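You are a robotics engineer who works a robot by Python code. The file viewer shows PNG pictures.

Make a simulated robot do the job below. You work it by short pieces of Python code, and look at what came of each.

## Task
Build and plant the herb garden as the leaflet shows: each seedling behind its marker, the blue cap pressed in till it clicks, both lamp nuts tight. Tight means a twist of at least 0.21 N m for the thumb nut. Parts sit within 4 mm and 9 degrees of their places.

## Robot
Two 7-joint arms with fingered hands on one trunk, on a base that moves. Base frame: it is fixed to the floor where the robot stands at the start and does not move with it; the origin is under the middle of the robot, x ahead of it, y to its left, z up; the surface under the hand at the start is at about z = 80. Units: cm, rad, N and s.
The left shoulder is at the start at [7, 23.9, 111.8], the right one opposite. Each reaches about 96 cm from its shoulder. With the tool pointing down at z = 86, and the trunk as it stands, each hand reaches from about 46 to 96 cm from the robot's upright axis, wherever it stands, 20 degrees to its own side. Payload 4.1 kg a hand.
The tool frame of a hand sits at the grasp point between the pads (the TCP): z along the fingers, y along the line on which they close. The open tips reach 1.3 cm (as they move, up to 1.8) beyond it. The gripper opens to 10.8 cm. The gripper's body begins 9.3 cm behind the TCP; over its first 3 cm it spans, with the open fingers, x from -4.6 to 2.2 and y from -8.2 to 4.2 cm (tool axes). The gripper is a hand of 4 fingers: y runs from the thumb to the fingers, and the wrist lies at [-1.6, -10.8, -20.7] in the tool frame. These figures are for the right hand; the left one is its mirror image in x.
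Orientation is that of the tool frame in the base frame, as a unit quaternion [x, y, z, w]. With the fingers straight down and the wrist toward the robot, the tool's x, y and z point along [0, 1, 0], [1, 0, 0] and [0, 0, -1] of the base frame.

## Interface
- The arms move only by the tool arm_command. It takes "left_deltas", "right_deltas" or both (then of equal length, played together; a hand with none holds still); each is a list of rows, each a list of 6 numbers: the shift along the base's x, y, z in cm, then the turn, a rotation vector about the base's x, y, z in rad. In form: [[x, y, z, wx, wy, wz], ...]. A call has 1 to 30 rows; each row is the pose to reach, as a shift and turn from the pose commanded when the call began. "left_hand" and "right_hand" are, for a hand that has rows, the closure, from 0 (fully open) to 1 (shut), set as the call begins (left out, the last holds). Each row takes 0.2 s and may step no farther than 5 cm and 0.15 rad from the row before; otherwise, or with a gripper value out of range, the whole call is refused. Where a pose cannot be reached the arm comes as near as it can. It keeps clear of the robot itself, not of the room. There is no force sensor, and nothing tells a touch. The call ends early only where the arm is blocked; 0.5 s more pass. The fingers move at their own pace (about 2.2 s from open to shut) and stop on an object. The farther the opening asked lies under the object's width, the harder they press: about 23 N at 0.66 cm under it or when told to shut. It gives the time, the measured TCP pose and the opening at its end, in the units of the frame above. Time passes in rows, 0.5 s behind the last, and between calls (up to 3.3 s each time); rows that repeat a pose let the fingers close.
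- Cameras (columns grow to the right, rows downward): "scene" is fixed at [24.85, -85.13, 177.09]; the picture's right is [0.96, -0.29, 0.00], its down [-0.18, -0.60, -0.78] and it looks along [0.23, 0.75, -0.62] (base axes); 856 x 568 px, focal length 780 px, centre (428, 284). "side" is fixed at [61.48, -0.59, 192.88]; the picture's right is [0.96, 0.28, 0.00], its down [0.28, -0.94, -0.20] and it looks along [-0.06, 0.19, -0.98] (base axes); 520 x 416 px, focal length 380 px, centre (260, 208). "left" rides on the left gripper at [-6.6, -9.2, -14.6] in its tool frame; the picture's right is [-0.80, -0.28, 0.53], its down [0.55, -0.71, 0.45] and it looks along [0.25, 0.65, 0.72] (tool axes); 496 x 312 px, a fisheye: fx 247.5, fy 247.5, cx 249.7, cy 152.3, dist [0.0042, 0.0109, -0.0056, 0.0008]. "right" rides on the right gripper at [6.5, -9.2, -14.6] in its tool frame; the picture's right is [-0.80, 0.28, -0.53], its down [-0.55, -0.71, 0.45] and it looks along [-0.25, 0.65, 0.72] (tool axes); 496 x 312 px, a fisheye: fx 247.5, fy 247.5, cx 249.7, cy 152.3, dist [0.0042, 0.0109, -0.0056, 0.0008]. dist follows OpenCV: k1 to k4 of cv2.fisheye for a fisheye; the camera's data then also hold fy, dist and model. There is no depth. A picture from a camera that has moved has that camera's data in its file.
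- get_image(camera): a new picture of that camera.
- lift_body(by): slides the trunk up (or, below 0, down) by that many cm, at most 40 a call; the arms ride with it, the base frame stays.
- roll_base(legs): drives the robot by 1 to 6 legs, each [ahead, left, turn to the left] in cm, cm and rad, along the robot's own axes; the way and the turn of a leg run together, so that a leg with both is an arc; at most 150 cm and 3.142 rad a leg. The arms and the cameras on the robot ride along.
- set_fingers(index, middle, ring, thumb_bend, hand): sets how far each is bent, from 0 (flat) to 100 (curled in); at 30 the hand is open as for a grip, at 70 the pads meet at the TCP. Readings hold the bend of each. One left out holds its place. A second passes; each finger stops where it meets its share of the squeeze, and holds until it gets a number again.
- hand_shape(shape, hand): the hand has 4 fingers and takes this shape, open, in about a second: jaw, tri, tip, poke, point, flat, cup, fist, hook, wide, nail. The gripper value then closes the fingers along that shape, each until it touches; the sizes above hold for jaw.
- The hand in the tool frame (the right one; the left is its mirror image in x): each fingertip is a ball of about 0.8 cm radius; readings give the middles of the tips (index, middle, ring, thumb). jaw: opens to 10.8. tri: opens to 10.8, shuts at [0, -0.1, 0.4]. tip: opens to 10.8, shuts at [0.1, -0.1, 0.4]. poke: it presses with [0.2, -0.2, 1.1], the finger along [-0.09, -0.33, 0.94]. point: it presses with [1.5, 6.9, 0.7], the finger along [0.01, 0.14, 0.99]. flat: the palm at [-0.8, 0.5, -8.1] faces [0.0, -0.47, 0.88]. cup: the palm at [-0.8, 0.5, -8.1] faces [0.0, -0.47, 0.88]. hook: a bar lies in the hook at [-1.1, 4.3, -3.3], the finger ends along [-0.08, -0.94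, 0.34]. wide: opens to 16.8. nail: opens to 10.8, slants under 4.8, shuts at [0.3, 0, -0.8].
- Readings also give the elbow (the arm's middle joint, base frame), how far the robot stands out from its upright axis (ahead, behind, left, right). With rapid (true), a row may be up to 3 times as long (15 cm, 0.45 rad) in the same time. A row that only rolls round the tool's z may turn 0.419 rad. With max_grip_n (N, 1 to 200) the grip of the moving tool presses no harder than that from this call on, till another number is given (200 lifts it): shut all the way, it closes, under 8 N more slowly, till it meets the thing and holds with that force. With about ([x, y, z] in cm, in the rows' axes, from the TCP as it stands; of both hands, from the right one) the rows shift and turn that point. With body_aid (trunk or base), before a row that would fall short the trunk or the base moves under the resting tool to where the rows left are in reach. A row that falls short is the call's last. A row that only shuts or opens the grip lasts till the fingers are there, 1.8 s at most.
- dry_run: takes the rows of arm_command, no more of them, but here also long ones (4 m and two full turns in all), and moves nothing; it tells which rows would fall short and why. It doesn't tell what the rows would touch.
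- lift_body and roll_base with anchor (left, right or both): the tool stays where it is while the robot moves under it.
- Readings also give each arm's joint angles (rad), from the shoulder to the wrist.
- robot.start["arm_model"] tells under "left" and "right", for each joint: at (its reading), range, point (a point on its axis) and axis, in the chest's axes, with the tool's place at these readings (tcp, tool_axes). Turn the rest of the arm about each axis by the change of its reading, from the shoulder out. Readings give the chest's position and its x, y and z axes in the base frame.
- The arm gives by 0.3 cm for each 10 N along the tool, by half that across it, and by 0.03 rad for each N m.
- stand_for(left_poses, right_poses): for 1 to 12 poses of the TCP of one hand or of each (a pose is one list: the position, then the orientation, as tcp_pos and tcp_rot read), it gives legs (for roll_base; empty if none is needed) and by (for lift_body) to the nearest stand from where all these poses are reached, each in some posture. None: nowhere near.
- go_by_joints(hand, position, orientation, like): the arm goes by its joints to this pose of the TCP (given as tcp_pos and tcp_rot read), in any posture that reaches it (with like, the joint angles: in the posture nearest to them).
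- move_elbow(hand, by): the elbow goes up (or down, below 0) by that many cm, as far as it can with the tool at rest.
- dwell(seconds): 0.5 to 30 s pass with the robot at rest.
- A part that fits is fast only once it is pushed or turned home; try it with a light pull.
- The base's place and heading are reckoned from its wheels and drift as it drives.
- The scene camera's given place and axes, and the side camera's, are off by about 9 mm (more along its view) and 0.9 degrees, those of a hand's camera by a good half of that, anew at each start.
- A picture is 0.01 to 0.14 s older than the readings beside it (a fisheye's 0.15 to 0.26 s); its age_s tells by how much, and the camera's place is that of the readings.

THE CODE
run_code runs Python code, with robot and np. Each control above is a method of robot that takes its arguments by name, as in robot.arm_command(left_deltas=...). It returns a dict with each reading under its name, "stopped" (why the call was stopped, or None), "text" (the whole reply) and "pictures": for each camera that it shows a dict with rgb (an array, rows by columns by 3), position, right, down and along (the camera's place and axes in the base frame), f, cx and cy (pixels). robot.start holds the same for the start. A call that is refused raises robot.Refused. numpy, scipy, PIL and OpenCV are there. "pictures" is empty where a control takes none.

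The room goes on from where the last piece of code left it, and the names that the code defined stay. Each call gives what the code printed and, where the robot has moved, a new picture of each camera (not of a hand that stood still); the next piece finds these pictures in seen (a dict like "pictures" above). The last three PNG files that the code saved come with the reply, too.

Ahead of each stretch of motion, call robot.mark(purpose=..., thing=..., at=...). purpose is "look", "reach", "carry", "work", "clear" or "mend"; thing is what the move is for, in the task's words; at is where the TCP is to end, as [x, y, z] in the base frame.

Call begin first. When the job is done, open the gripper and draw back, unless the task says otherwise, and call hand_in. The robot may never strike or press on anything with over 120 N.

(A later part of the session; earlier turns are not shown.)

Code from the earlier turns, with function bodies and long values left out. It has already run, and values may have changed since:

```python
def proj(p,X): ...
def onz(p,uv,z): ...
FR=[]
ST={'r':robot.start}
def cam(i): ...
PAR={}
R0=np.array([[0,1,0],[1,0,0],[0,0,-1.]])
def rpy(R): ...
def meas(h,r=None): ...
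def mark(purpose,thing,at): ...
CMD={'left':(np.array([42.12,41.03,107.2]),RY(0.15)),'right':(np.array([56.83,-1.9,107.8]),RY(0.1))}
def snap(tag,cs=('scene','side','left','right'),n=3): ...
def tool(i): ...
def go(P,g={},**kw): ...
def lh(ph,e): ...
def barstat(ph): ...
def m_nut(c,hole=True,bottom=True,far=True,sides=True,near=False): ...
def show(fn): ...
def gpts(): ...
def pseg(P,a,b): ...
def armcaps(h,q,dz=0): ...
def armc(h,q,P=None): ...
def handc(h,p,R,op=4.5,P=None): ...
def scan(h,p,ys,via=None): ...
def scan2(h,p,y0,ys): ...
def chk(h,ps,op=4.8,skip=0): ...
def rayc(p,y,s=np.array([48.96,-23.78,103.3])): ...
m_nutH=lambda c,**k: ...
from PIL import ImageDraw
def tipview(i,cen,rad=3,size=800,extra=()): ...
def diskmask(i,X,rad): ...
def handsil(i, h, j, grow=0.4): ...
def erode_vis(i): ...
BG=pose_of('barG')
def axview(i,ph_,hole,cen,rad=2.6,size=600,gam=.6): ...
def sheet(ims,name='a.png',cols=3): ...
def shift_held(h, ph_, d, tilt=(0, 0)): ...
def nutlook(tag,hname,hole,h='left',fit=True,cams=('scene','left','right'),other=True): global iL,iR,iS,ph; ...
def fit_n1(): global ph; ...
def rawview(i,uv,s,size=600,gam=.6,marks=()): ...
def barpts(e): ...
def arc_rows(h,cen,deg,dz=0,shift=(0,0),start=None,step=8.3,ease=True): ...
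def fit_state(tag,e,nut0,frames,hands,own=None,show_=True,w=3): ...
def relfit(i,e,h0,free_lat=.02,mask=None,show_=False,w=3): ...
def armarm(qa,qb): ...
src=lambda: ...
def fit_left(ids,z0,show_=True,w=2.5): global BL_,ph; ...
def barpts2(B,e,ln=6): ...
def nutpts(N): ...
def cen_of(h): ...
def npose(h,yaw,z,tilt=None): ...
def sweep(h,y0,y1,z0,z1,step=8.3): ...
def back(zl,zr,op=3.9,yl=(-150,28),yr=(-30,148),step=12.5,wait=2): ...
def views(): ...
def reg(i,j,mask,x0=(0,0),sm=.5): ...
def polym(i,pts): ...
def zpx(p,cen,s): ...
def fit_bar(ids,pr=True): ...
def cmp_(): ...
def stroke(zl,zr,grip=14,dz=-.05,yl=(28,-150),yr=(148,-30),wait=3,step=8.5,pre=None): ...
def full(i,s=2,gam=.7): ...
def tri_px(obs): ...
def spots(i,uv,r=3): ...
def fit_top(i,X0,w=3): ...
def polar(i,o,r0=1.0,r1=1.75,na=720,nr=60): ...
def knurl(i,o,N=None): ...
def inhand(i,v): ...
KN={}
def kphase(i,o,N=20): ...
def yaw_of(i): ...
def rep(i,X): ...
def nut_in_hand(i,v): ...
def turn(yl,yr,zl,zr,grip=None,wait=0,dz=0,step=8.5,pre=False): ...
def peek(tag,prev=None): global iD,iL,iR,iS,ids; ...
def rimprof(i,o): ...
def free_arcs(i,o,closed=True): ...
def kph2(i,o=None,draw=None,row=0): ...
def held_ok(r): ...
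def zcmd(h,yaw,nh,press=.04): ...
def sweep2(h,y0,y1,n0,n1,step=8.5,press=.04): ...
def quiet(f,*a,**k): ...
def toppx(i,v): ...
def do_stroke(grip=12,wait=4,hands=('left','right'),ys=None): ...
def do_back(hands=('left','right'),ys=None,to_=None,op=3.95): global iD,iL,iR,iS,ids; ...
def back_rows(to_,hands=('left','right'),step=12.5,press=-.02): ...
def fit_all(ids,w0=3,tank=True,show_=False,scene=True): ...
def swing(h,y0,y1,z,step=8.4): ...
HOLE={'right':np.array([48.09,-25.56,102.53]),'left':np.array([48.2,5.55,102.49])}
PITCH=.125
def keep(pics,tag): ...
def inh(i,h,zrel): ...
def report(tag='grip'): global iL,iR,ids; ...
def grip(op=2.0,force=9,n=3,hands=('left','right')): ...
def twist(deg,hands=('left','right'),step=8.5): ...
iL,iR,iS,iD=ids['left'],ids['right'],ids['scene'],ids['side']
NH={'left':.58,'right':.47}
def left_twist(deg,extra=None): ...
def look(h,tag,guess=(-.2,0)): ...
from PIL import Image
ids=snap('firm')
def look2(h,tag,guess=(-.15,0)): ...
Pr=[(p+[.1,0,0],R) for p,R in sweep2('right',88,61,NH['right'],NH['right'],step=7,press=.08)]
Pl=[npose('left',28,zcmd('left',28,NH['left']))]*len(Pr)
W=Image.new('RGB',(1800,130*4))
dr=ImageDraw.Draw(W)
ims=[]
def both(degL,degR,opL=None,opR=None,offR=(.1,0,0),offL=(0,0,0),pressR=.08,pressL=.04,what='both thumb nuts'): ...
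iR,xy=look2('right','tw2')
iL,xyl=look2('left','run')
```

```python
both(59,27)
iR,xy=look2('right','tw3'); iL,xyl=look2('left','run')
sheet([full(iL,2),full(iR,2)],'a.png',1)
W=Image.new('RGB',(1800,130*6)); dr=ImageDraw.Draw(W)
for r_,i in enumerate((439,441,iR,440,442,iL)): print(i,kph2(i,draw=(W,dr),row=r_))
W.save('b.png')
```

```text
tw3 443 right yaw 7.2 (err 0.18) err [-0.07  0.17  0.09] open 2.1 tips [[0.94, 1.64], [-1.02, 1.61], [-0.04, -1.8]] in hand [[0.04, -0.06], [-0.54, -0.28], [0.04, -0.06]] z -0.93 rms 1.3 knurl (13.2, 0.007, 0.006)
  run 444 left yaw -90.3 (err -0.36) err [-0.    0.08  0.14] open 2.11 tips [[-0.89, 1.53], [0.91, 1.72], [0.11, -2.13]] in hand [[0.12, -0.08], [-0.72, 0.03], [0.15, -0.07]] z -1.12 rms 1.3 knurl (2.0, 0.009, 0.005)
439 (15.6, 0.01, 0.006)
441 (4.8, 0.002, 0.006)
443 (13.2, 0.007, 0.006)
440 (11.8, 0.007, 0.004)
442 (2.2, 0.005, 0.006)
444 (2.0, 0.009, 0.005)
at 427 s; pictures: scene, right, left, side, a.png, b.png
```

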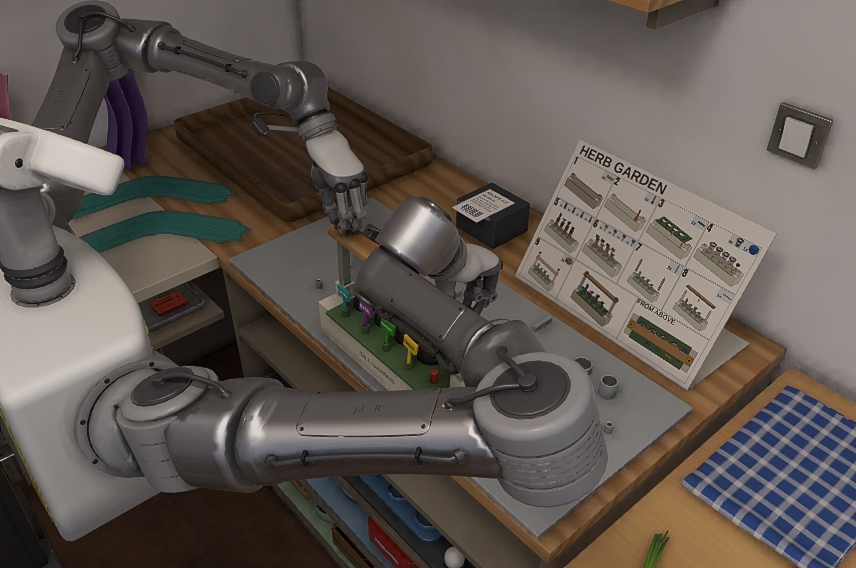

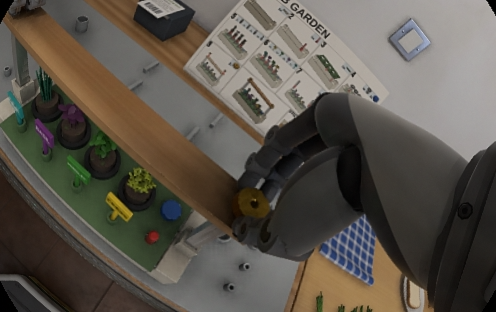

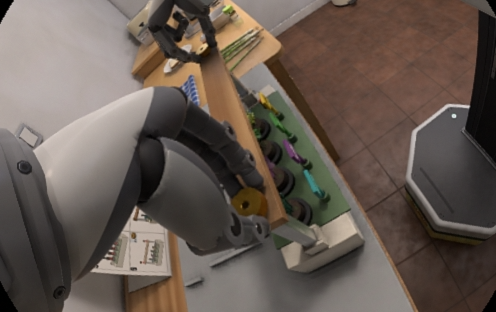

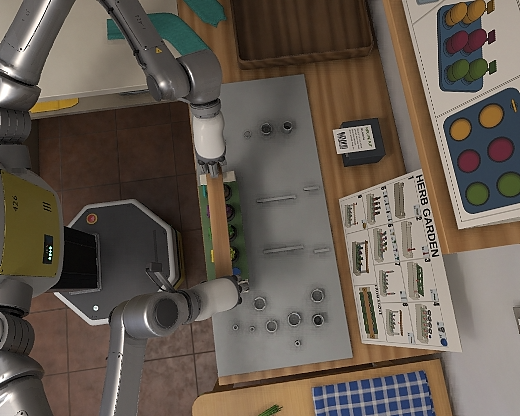

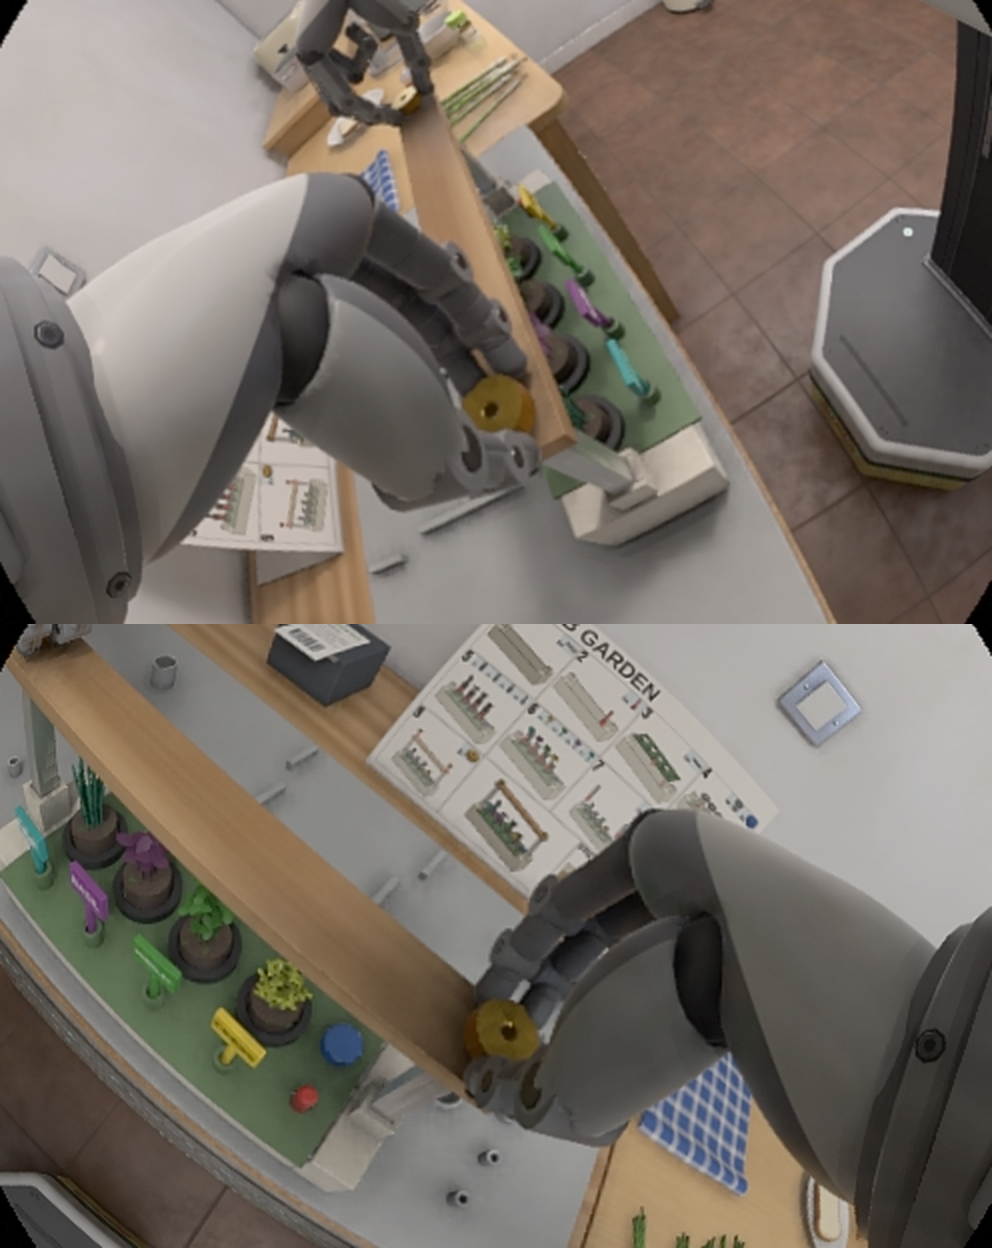

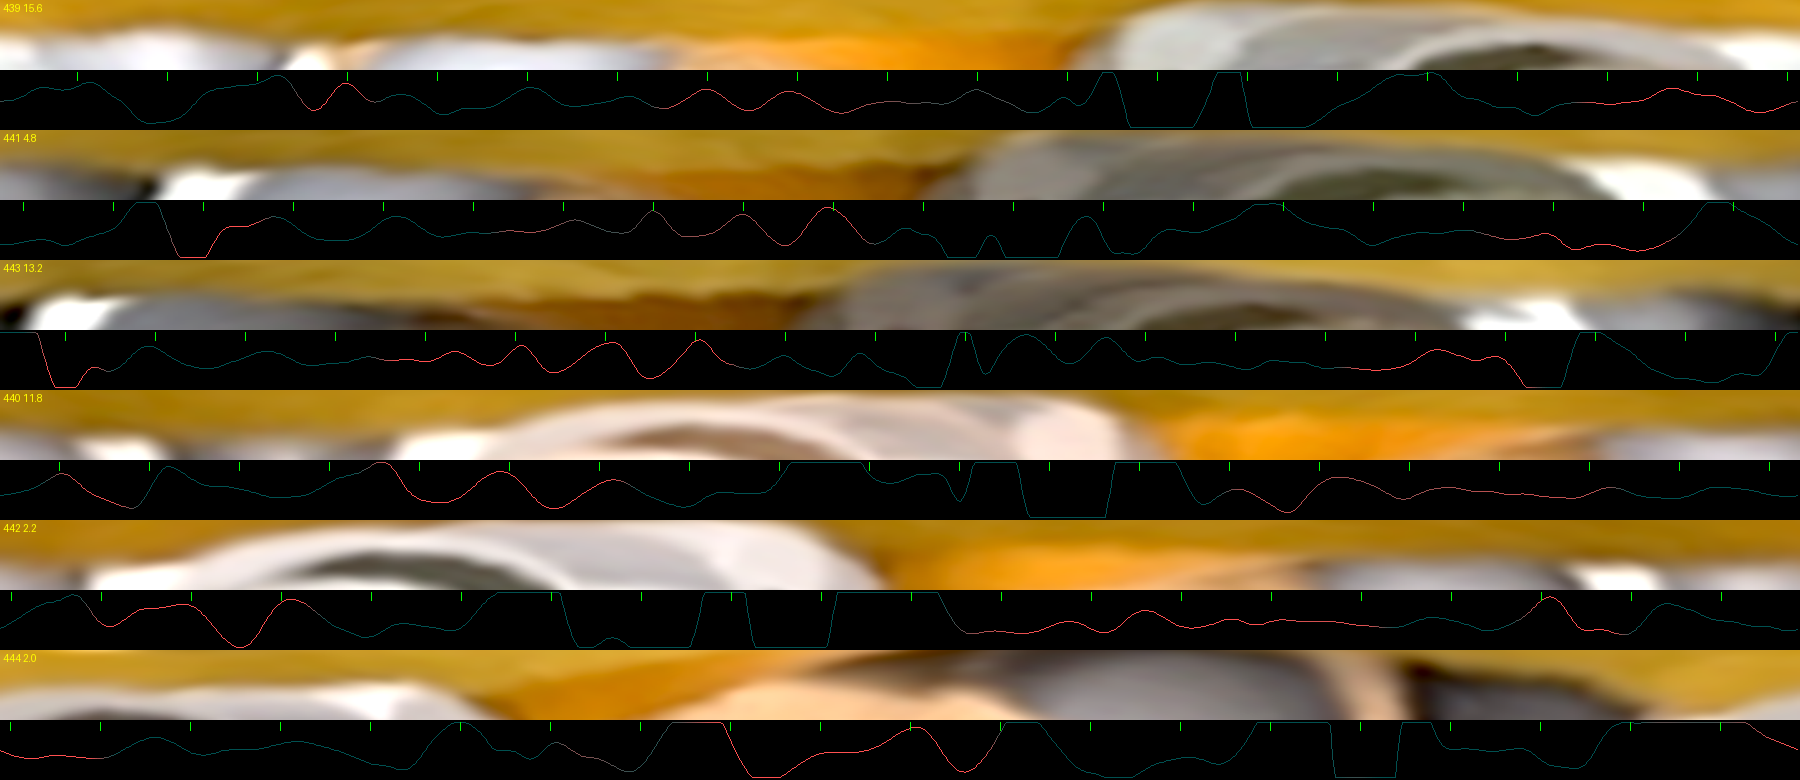

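```python
def back_and_twist(hb,yb,ht,deg,opb=3.95,offb=(0,0,0),offt=(0,0,0),press=.08):
    y1=round(float(rpy(CMD[hb][1])[2]),2)
    Pb=[CMD[hb]]*2+[(p+offb,R) for p,R in sweep2(hb,y1,yb,NH[hb],NH[hb],step=12.5,press=-.02)]
    P={hb:Pb}
    if ht:
        y0=round(float(rpy(CMD[ht][1])[2]),2); n=int(np.ceil(deg/6))+1; v=np.ones(n); v[0]=v[-1]=.5; s=np.cumsum(v)/v.sum()
        P[ht]=[(lambda q:(q[0]+offt,q[1]))(npose(ht,y0-deg*a,zcmd(ht,y0-deg*a,NH[ht],press))) for a in s]
        mark('work','thumb nut (tighten), new grip on the other',P[ht][-1][0])
    else: mark('reach','thumb nut (new grip)',Pb[-1][0])
    quiet(go,P,{hb:1-opb/10.8},rapid=True)
    if ST['r'].get('stopped'): print('STOPPED',ST['r']['stopped'])
def check(tag,show=True):
    global ids,iL,iR,iS,iD
    ids=quiet(snap,tag,n=4); iL,iR,iS,iD=ids['left'],ids['right'],ids['scene'],ids['side']
    NW=quiet(fit_all,ids,show_=show); r=ST['r']
    for h,e_ in(('left',1),('right',-1)):
        i=ids[h]; t,R=tool(i); v=(R@R0.T).T@(NW[h]()[0]-t); d=NW[h]()[0]-lh(BG,e_); KN[i]=fit_top(i,NW[h]()[0])[0]; tp=np.array(r[h+'_fingertips'])
        print(' ',tag,i,h,'yaw %.1f (%.2f)'%(yaw_of(i),rpy(meas(h)[1])[2]-rpy(CMD[h][1])[2]),'err',(meas(h)[0]-CMD[h][0]).round(2),'open',r[h+'_opening'],'tips',tp[[0,1,3],:2].tolist(),'\n     nut-hole',d.round(2),'in hand',v.round(2),'hole',lh(BG,e_).round(2),'phase',kph2(i))
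    print('  tank',PAR['tank2'][:2].round(2),'%.1f'%np.degrees(PAR['tank2'][5]),'t',r['time'])
NH['left']=.5
back_and_twist('left',28,'right',27,offt=(.1,0,0))
check('lb')
W=Image.new('RGB',(1800,130*3)); dr=ImageDraw.Draw(W)
for r_,i in enumerate((443,iR,iL)): print(i,kph2(i,draw=(W,dr),row=r_))
W.save('b.png')
```

```text
lb 447 left yaw 27.5 (0.19) err [ 0.02 -0.07 -0.12] open 3.85 tips [[-0.9, 2.65], [0.97, 2.75], [0.25, -2.93]] 
     nut-hole [ 0.08 -0.21  0.5 ] in hand [-0.31 -0.   -1.11] hole [ 48.11   5.74 102.46] phase (16.5, 0.004, 0.004)
  lb 448 right yaw -19.5 (0.13) err [0.08 0.09 0.16] open 2.05 tips [[0.94, 1.64], [-0.85, 1.69], [-0.04, -1.8]] 
     nut-hole [0.06 0.22 0.69] in hand [-0.23  0.17 -0.55] hole [ 48.39 -25.49 102.63] phase (5.5, 0.01, 0.006)
  tank [48.23 -9.98] 0.5 t 429.9
443 (13.2, 0.007, 0.006)
448 (5.5, 0.01, 0.006)
447 (16.5, 0.004, 0.004)
at 430 s; pictures: scene, right, left, side, a.png, b.png
```

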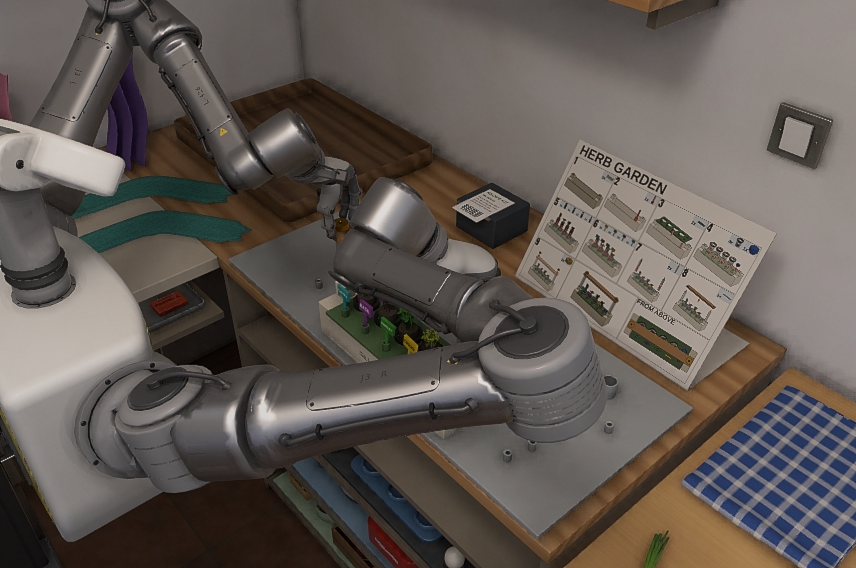

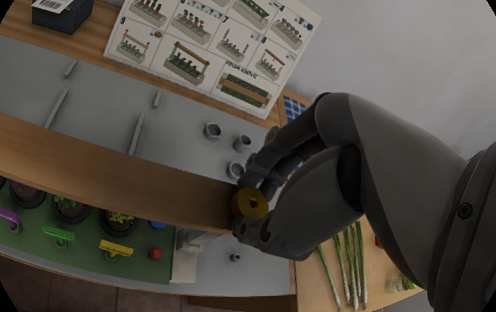

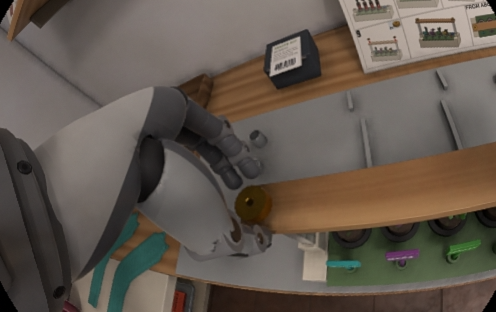

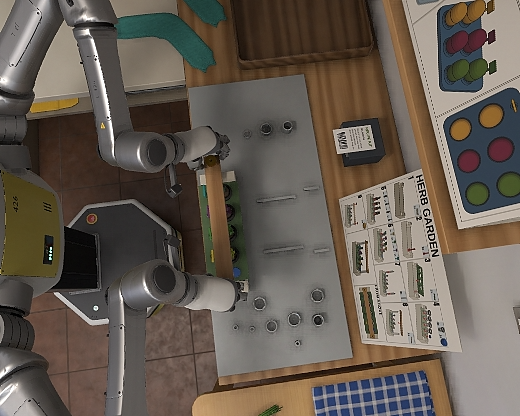

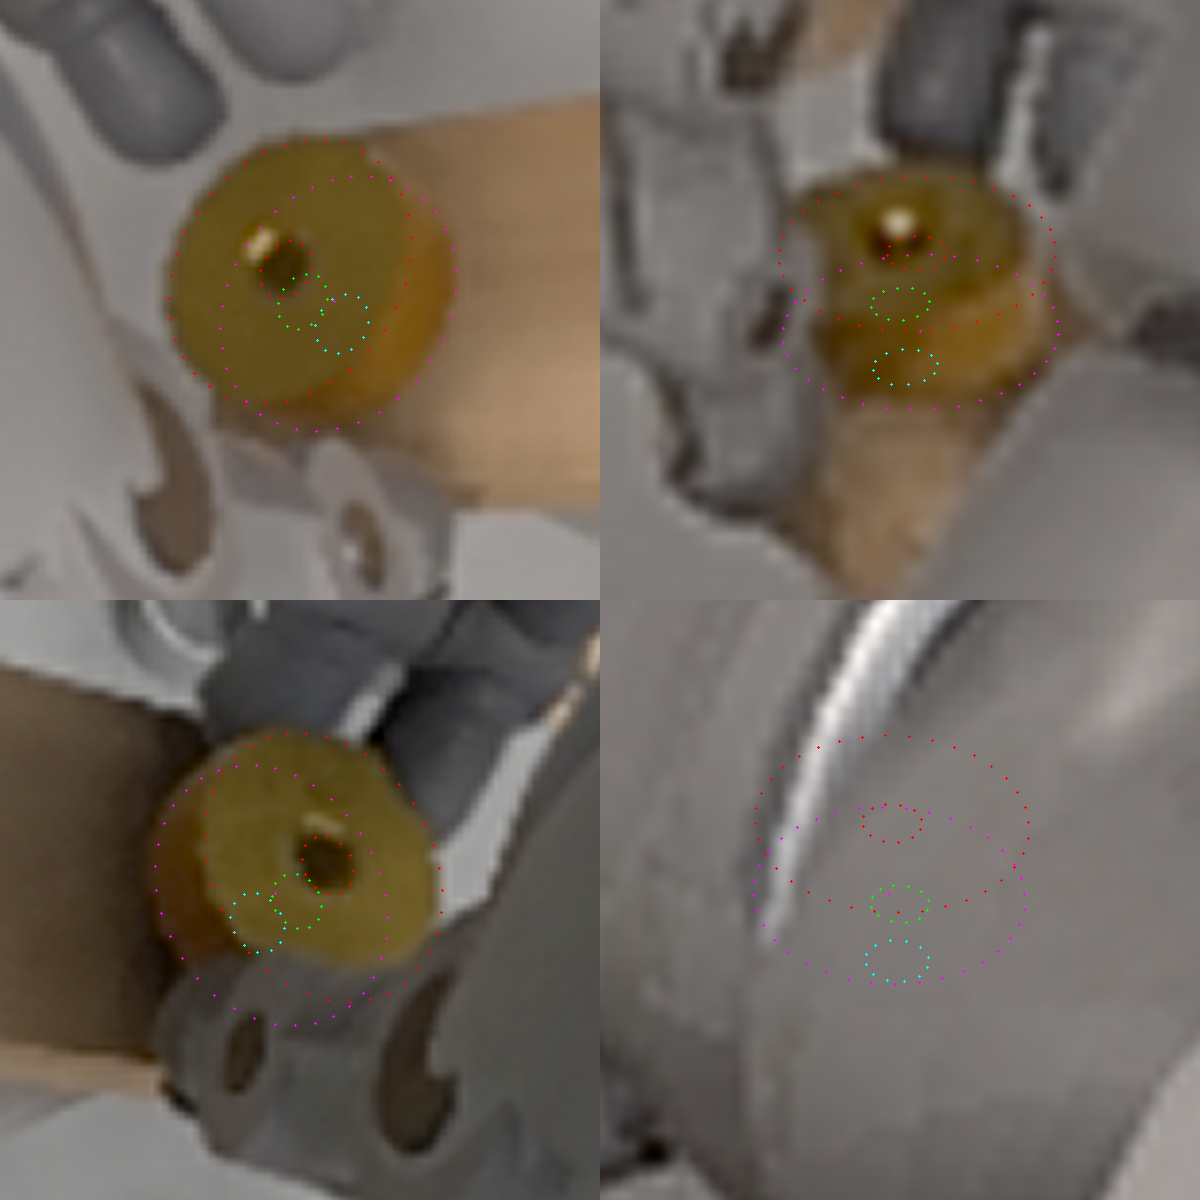

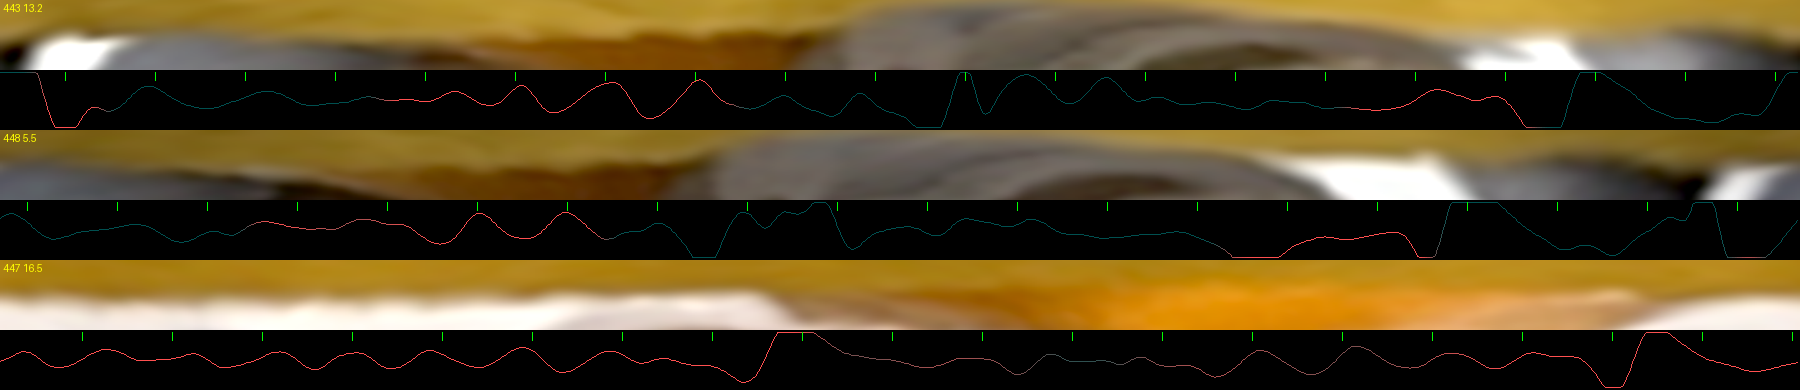

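```python
Pr=[CMD['right']]*2+[(p+[.1,0,0],R) for p,R in sweep2('right',-20,140,NH['right'],NH['right'],step=12.5,press=-.02)]
Pl=[npose('left',28,zcmd('left',28,NH['left'],.08))]*len(Pr)
mark('reach','thumb nuts (new grip)',Pr[-1][0])
quiet(go,{'left':Pl,'right':Pr},{'right':1-3.95/10.8,'left':1-1.5/10.8},rapid=True)
print(ST['r'].get('stopped'))
check('rb')
```

```text
None
  rb 451 left yaw 28.0 (-0.18) err [-0.12  0.08 -0.07] open 1.79 tips [[-1.02, 1.57], [0.88, 1.61], [0.15, -1.83]] 
     nut-hole [-0.05 -0.11  0.32] in hand [-0.11 -0.04 -1.13] hole [ 48.27   5.78 102.49] phase (15.9, 0.006, 0.009)
  rb 452 right yaw 139.7 (-0.10) err [-0.03  0.14  0.27] open 3.83 tips [[0.88, 2.66], [-0.9, 2.6], [-0.23, -2.81]] 
     nut-hole [-0.08  0.01  0.52] in hand [-0.15 -0.04 -0.99] hole [ 48.29 -25.45 102.57] phase (11.4, 0.009, 0.003)
  tank [ 48.02 -10.02] -0.2 t 434.6
at 435 s; pictures: scene, right, left, side, a.png
```

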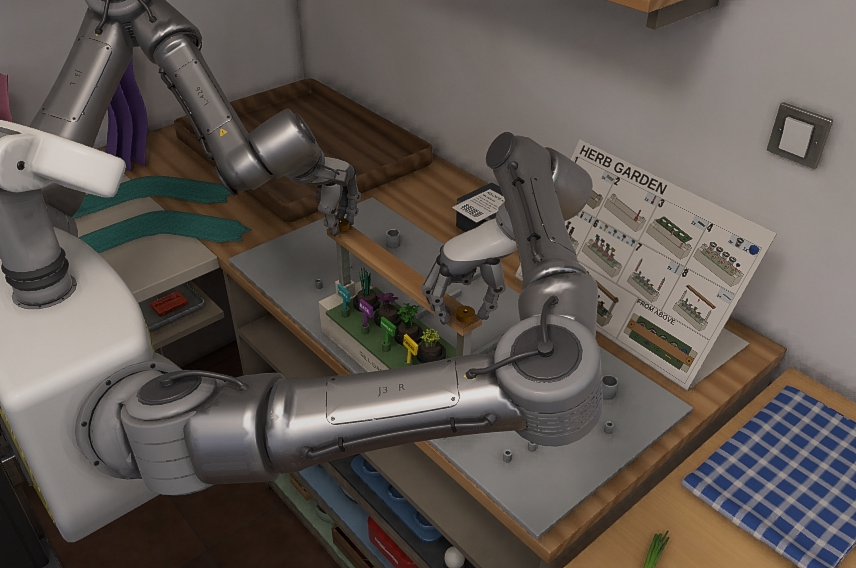

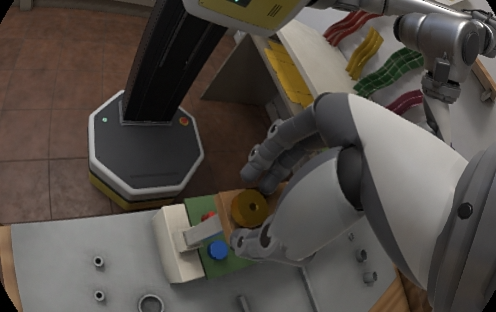

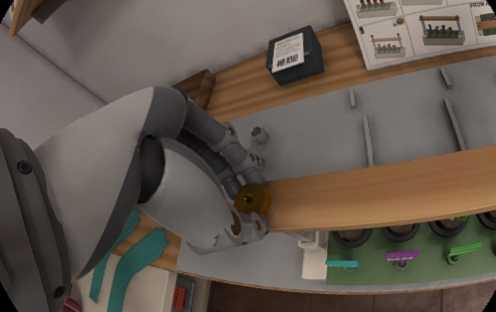

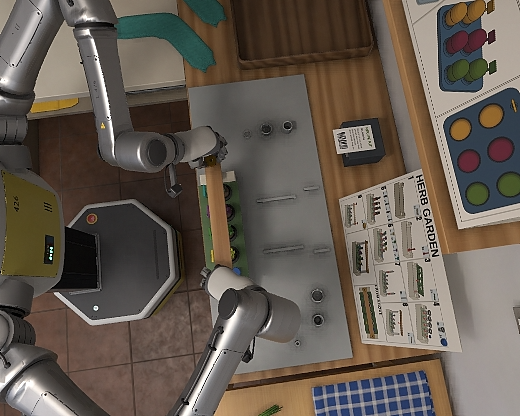

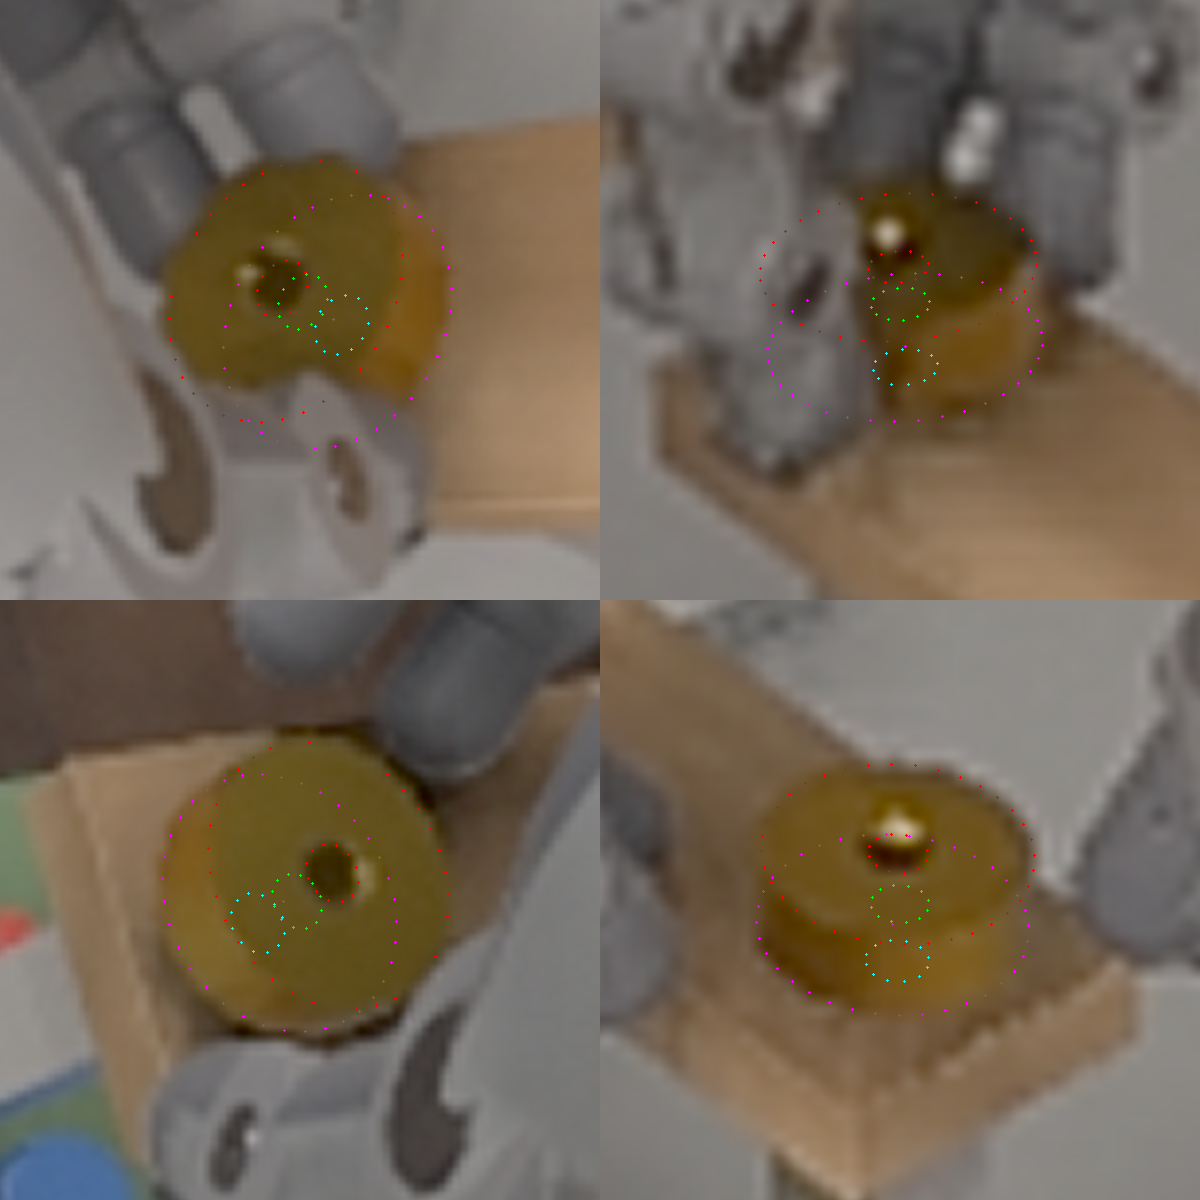

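```python
def stepcheck(tag,hands=('left','right'),prev={}):
    out={}
    for h in hands: out[h]=look2(h,tag)[0]; HIST[h].append(out[h])
    W=Image.new('RGB',(1800,130*3*len(hands))); dr=ImageDraw.Draw(W); r_=0
    for h in hands:
        for i in HIST[h][-3:]: kph2(i,draw=(W,dr),row=r_); r_+=1
    W.save('b.png')
    ims=[]
    for h in hands:
        for i in HIST[h][-3:]: ims.append(rawview(i,(250,203),45,size=450,gam=.7))
    sheet(ims,'a.png',3)
HIST={'left':[447,451],'right':[448,452]}
Pl=sweep2('left',28,1,NH['left'],NH['left'],step=6,press=.08)
p,R=npose('right',140,zcmd('right',140,NH['right'],.12))
mark('work','thumb nuts (tighten)',Pl[-1][0])
quiet(go,{'left':Pl,'right':[(p+[.1,0,0],R)]*len(Pl)},{'right':1-1.5/10.8})
print(ST['r'].get('stopped'))
stepcheck('s1')
```

```text
None
  s1 453 left yaw 0.9 (err -0.10) err [-0.21  0.1  -0.07] open 1.89 tips [[-1.02, 1.57], [1.02, 1.56], [0.15, -1.83]] in hand [[-0.18, -0.03], [-0.18, -0.03], [-0.17, -0.02]] z -0.96 rms 0.9 knurl (6.7, 0.008, 0.006)
  s1 454 right yaw 139.9 (err -0.10) err [-0.06  0.12  0.15] open 1.93 tips [[1.09, 1.76], [-0.98, 1.5], [-0.14, -2.21]] in hand [[-0.13, 0.02], [-0.14, 0.02], [-0.13, 0.03]] z -0.80 rms 0.7 knurl (8.5, 0.01, 0.006)
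at 436 s; pictures: scene, right, left, side, b.png, a.png
```

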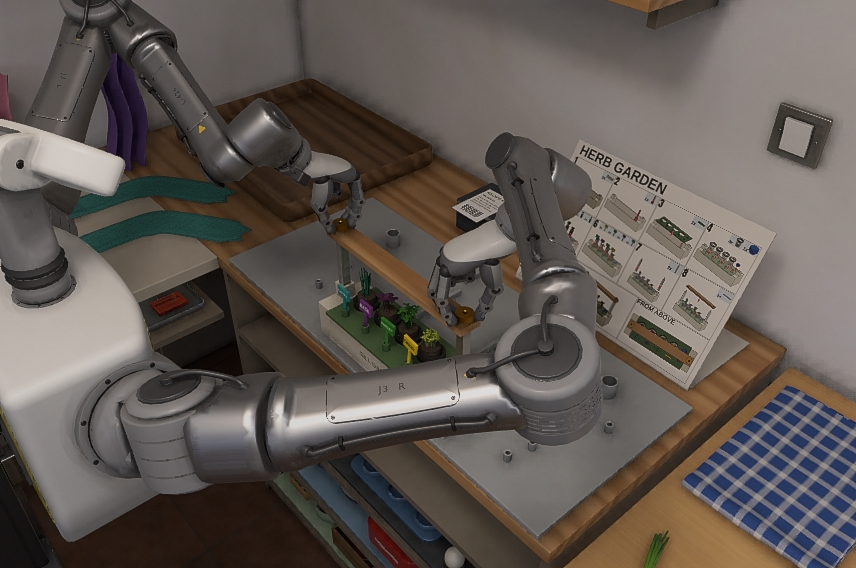

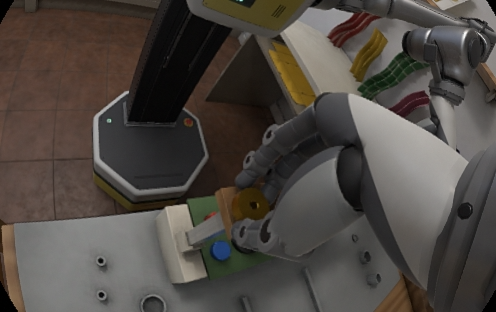

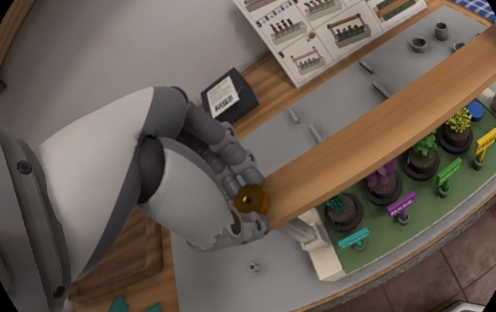

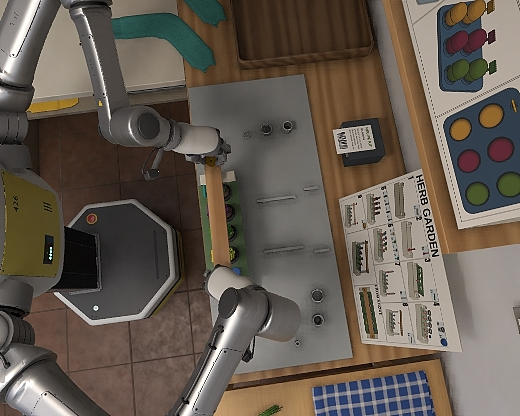

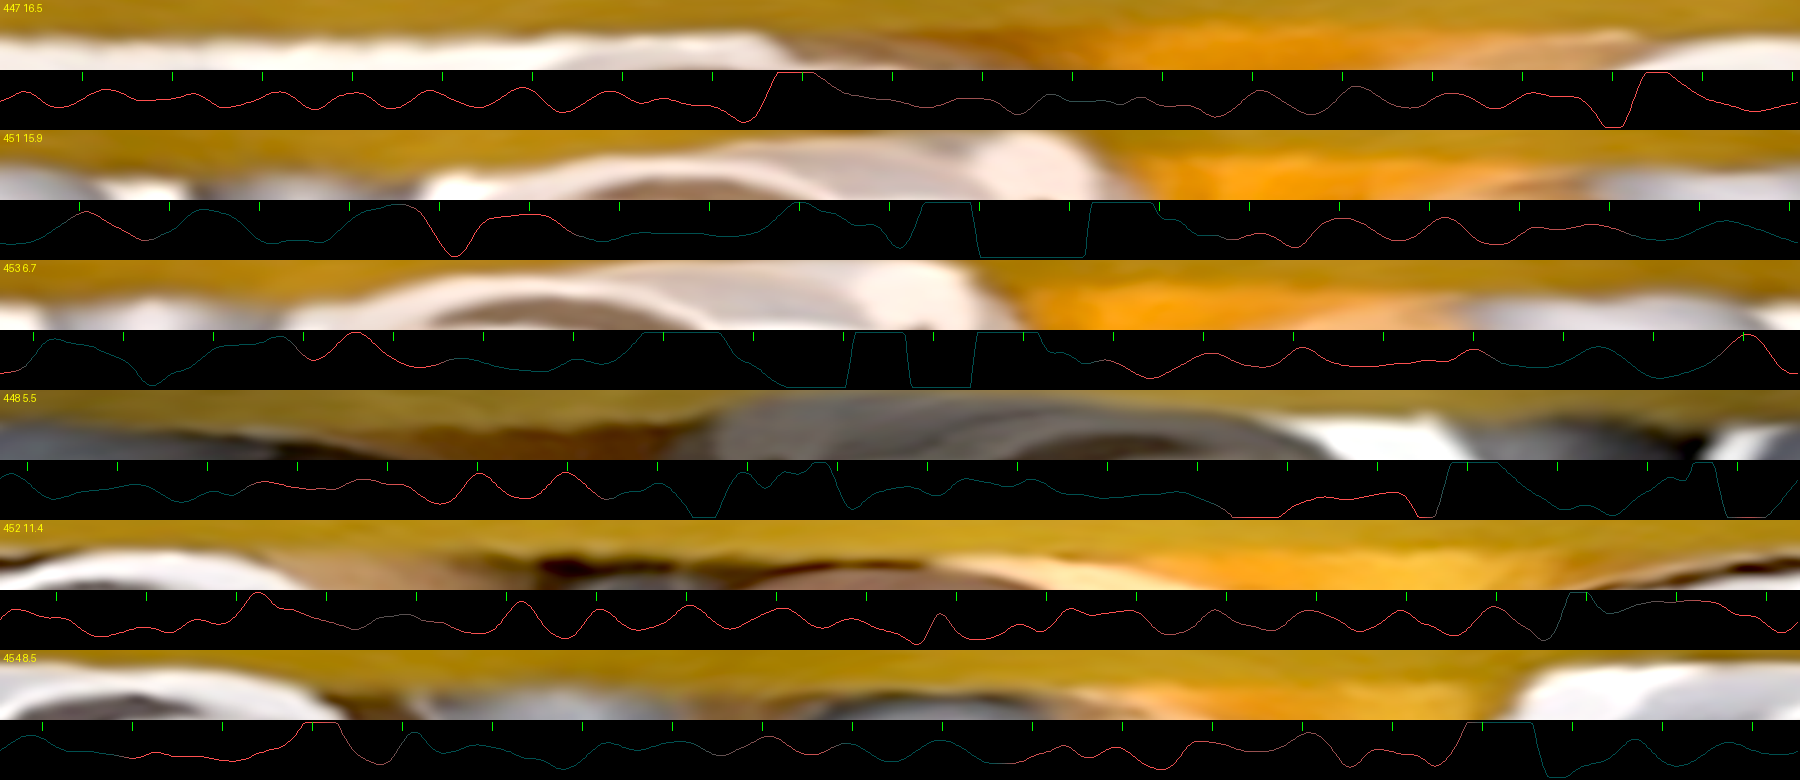

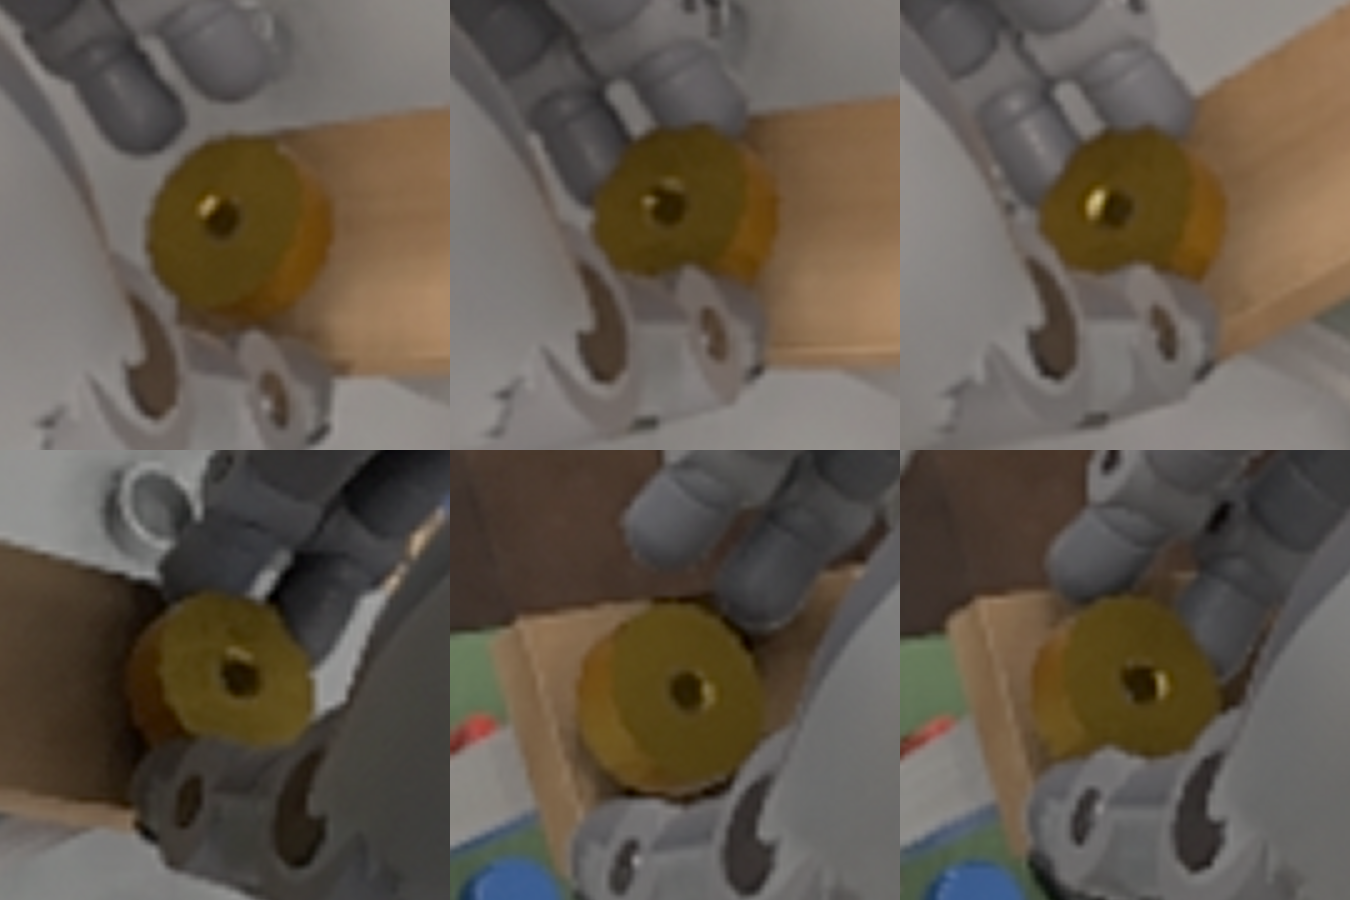

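```python
r=ST['r']
for h in('left','right'):
    t,R=meas(h); tp=np.array(r[h+'_fingertips']); print(h,t.round(2),np.round(rpy(R),2),np.round(rpy(CMD[h][1]),2)); print((t+tp@R.T).round(2)); print(tp, {k:v for k,v in r.items() if k.startswith(h) and 'bend' in k or k.startswith(h+'_fingers')})
print([k for k in r.keys()])
check('s1b')
```

```text
left [ 48.13   5.51 103.89] [ 0.31 -1.98  0.9 ] [ 0.  -1.8  1. ]
[[ 49.73   4.52 103.56]
 [ 49.69   6.56 103.52]
 [ 47.38   8.18 110.95]
 [ 46.31   5.63 103.56]]
[[-1.02  1.57  0.38]
 [ 1.02  1.56  0.43]
 [ 2.72 -0.47 -7.07]
 [ 0.15 -1.83  0.27]] {'left_bend': [63.0, 64.0, 100.0, 62.0]}
right [ 48.1  -25.61 103.76] [  0.3   -1.51 139.9 ] [  0.   -1.5 140. ]
[[ 46.04 -25.3  103.35]
 [ 47.58 -23.89 103.5 ]
 [ 50.47 -24.08 110.54]
 [ 49.88 -26.92 103.41]]
[[ 1.09  1.76  0.46]
 [-0.98  1.5   0.29]
 [-2.66 -0.64 -6.81]
 [-0.14 -2.21  0.29]] {'right_bend': [61.0, 65.0, 100.0, 61.0]}
['stopped', 'text', 'time', 'left_tcp_pos', 'left_tcp_rot', 'left_opening', 'left_shape', 'left_bend', 'left_fingertips', 'left_joint angles', 'left_elbow', 'right_tcp_pos', 'right_tcp_rot', 'right_opening', 'right_shape', 'right_bend', 'right_fingertips', 'right_joint angles', 'right_elbow', "left joints allow a turn about the tool's z of", "right joints allow a turn about the tool's z of", 'trunk travel left (down, up)', 'robot x, y, heading', 'stands out', 'chest position', 'chest axes', 'pictures']
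  s1b 457 left yaw 1.3 (-0.10) err [-0.21  0.1  -0.07] open 1.89 tips [[-1.02, 1.57], [1.02, 1.56], [0.15, -1.83]] 
     nut-hole [-0.06 -0.07  0.39] in hand [-0.16  0.02 -1.05] hole [ 48.22   5.74 102.5 ] phase (7.7, 0.009, 0.006)
  s1b 458 right yaw 139.9 (-0.10) err [-0.06  0.12  0.15] open 1.93 tips [[1.09, 1.76], [-0.98, 1.5], [-0.14, -2.21]] 
     nut-hole [ 0.26 -0.04  0.37] in hand [-0.06 -0.02 -0.92] hole [ 47.89 -25.48 102.58] phase (8.3, 0.012, 0.006)
  tank [48.05 -9.98] -0.1 t 436.3
at 436 s; pictures: a.png
```

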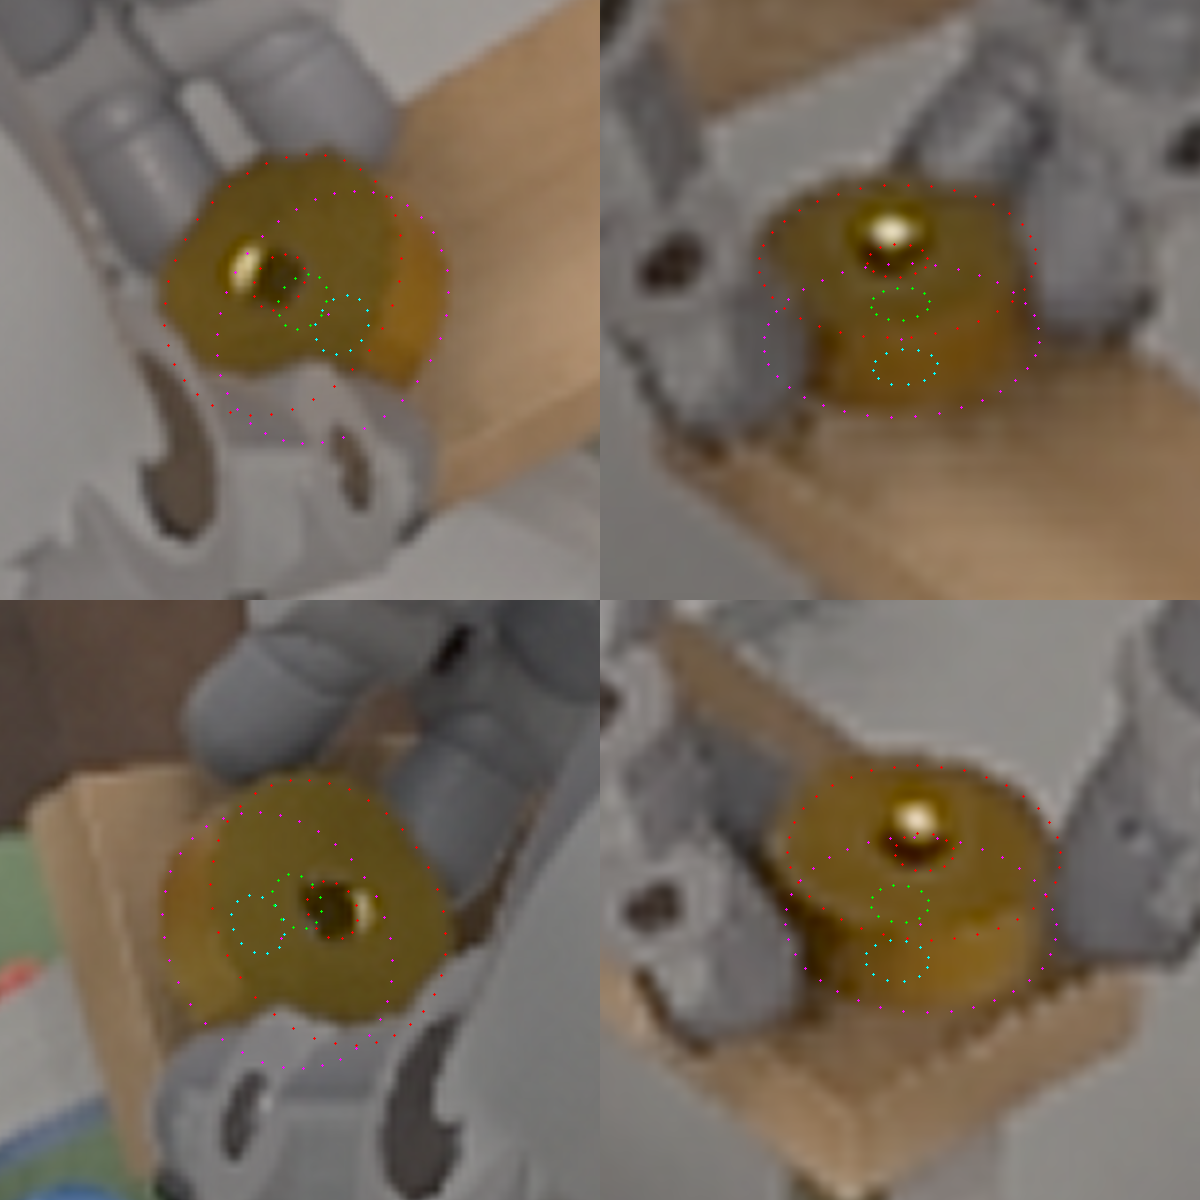

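```python
Pr=[(p+[.1,0,0],R) for p,R in [npose('right',140,zcmd('right',140,NH['right'],-.05))]*2+sweep2('right',140,113,NH['right'],NH['right'],step=6,press=-.02)]
Pl=sweep2('left',1,-26,NH['left'],NH['left'],step=4.5,press=.08)
mark('work','both thumb nuts (tighten)',Pr[-1][0])
quiet(go,{'left':Pl,'right':Pr})
print(ST['r'].get('stopped'))
stepcheck('s2')
```

```text
None
  s2 459 left yaw -25.8 (err 0.22) err [-0.2   0.06 -0.03] open 1.93 tips [[-0.91, 1.6], [1.02, 1.56], [0.15, -1.83]] in hand [[-0.2, -0.02], [-0.2, -0.02], [-0.21, -0.02]] z -0.98 rms 1.1 knurl (17.2, 0.012, 0.005)
  s2 460 right yaw 113.0 (err 0.03) err [-0.03  0.08  0.1 ] open 1.82 tips [[0.99, 1.5], [-1.02, 1.65], [-0.17, -1.9]] in hand [[-0.1, -0.05], [-0.1, -0.05], [-0.1, -0.05]] z -0.87 rms 0.8 knurl (2.9, 0.011, 0.005)
at 438 s; pictures: scene, right, left, side, b.png, a.png
```

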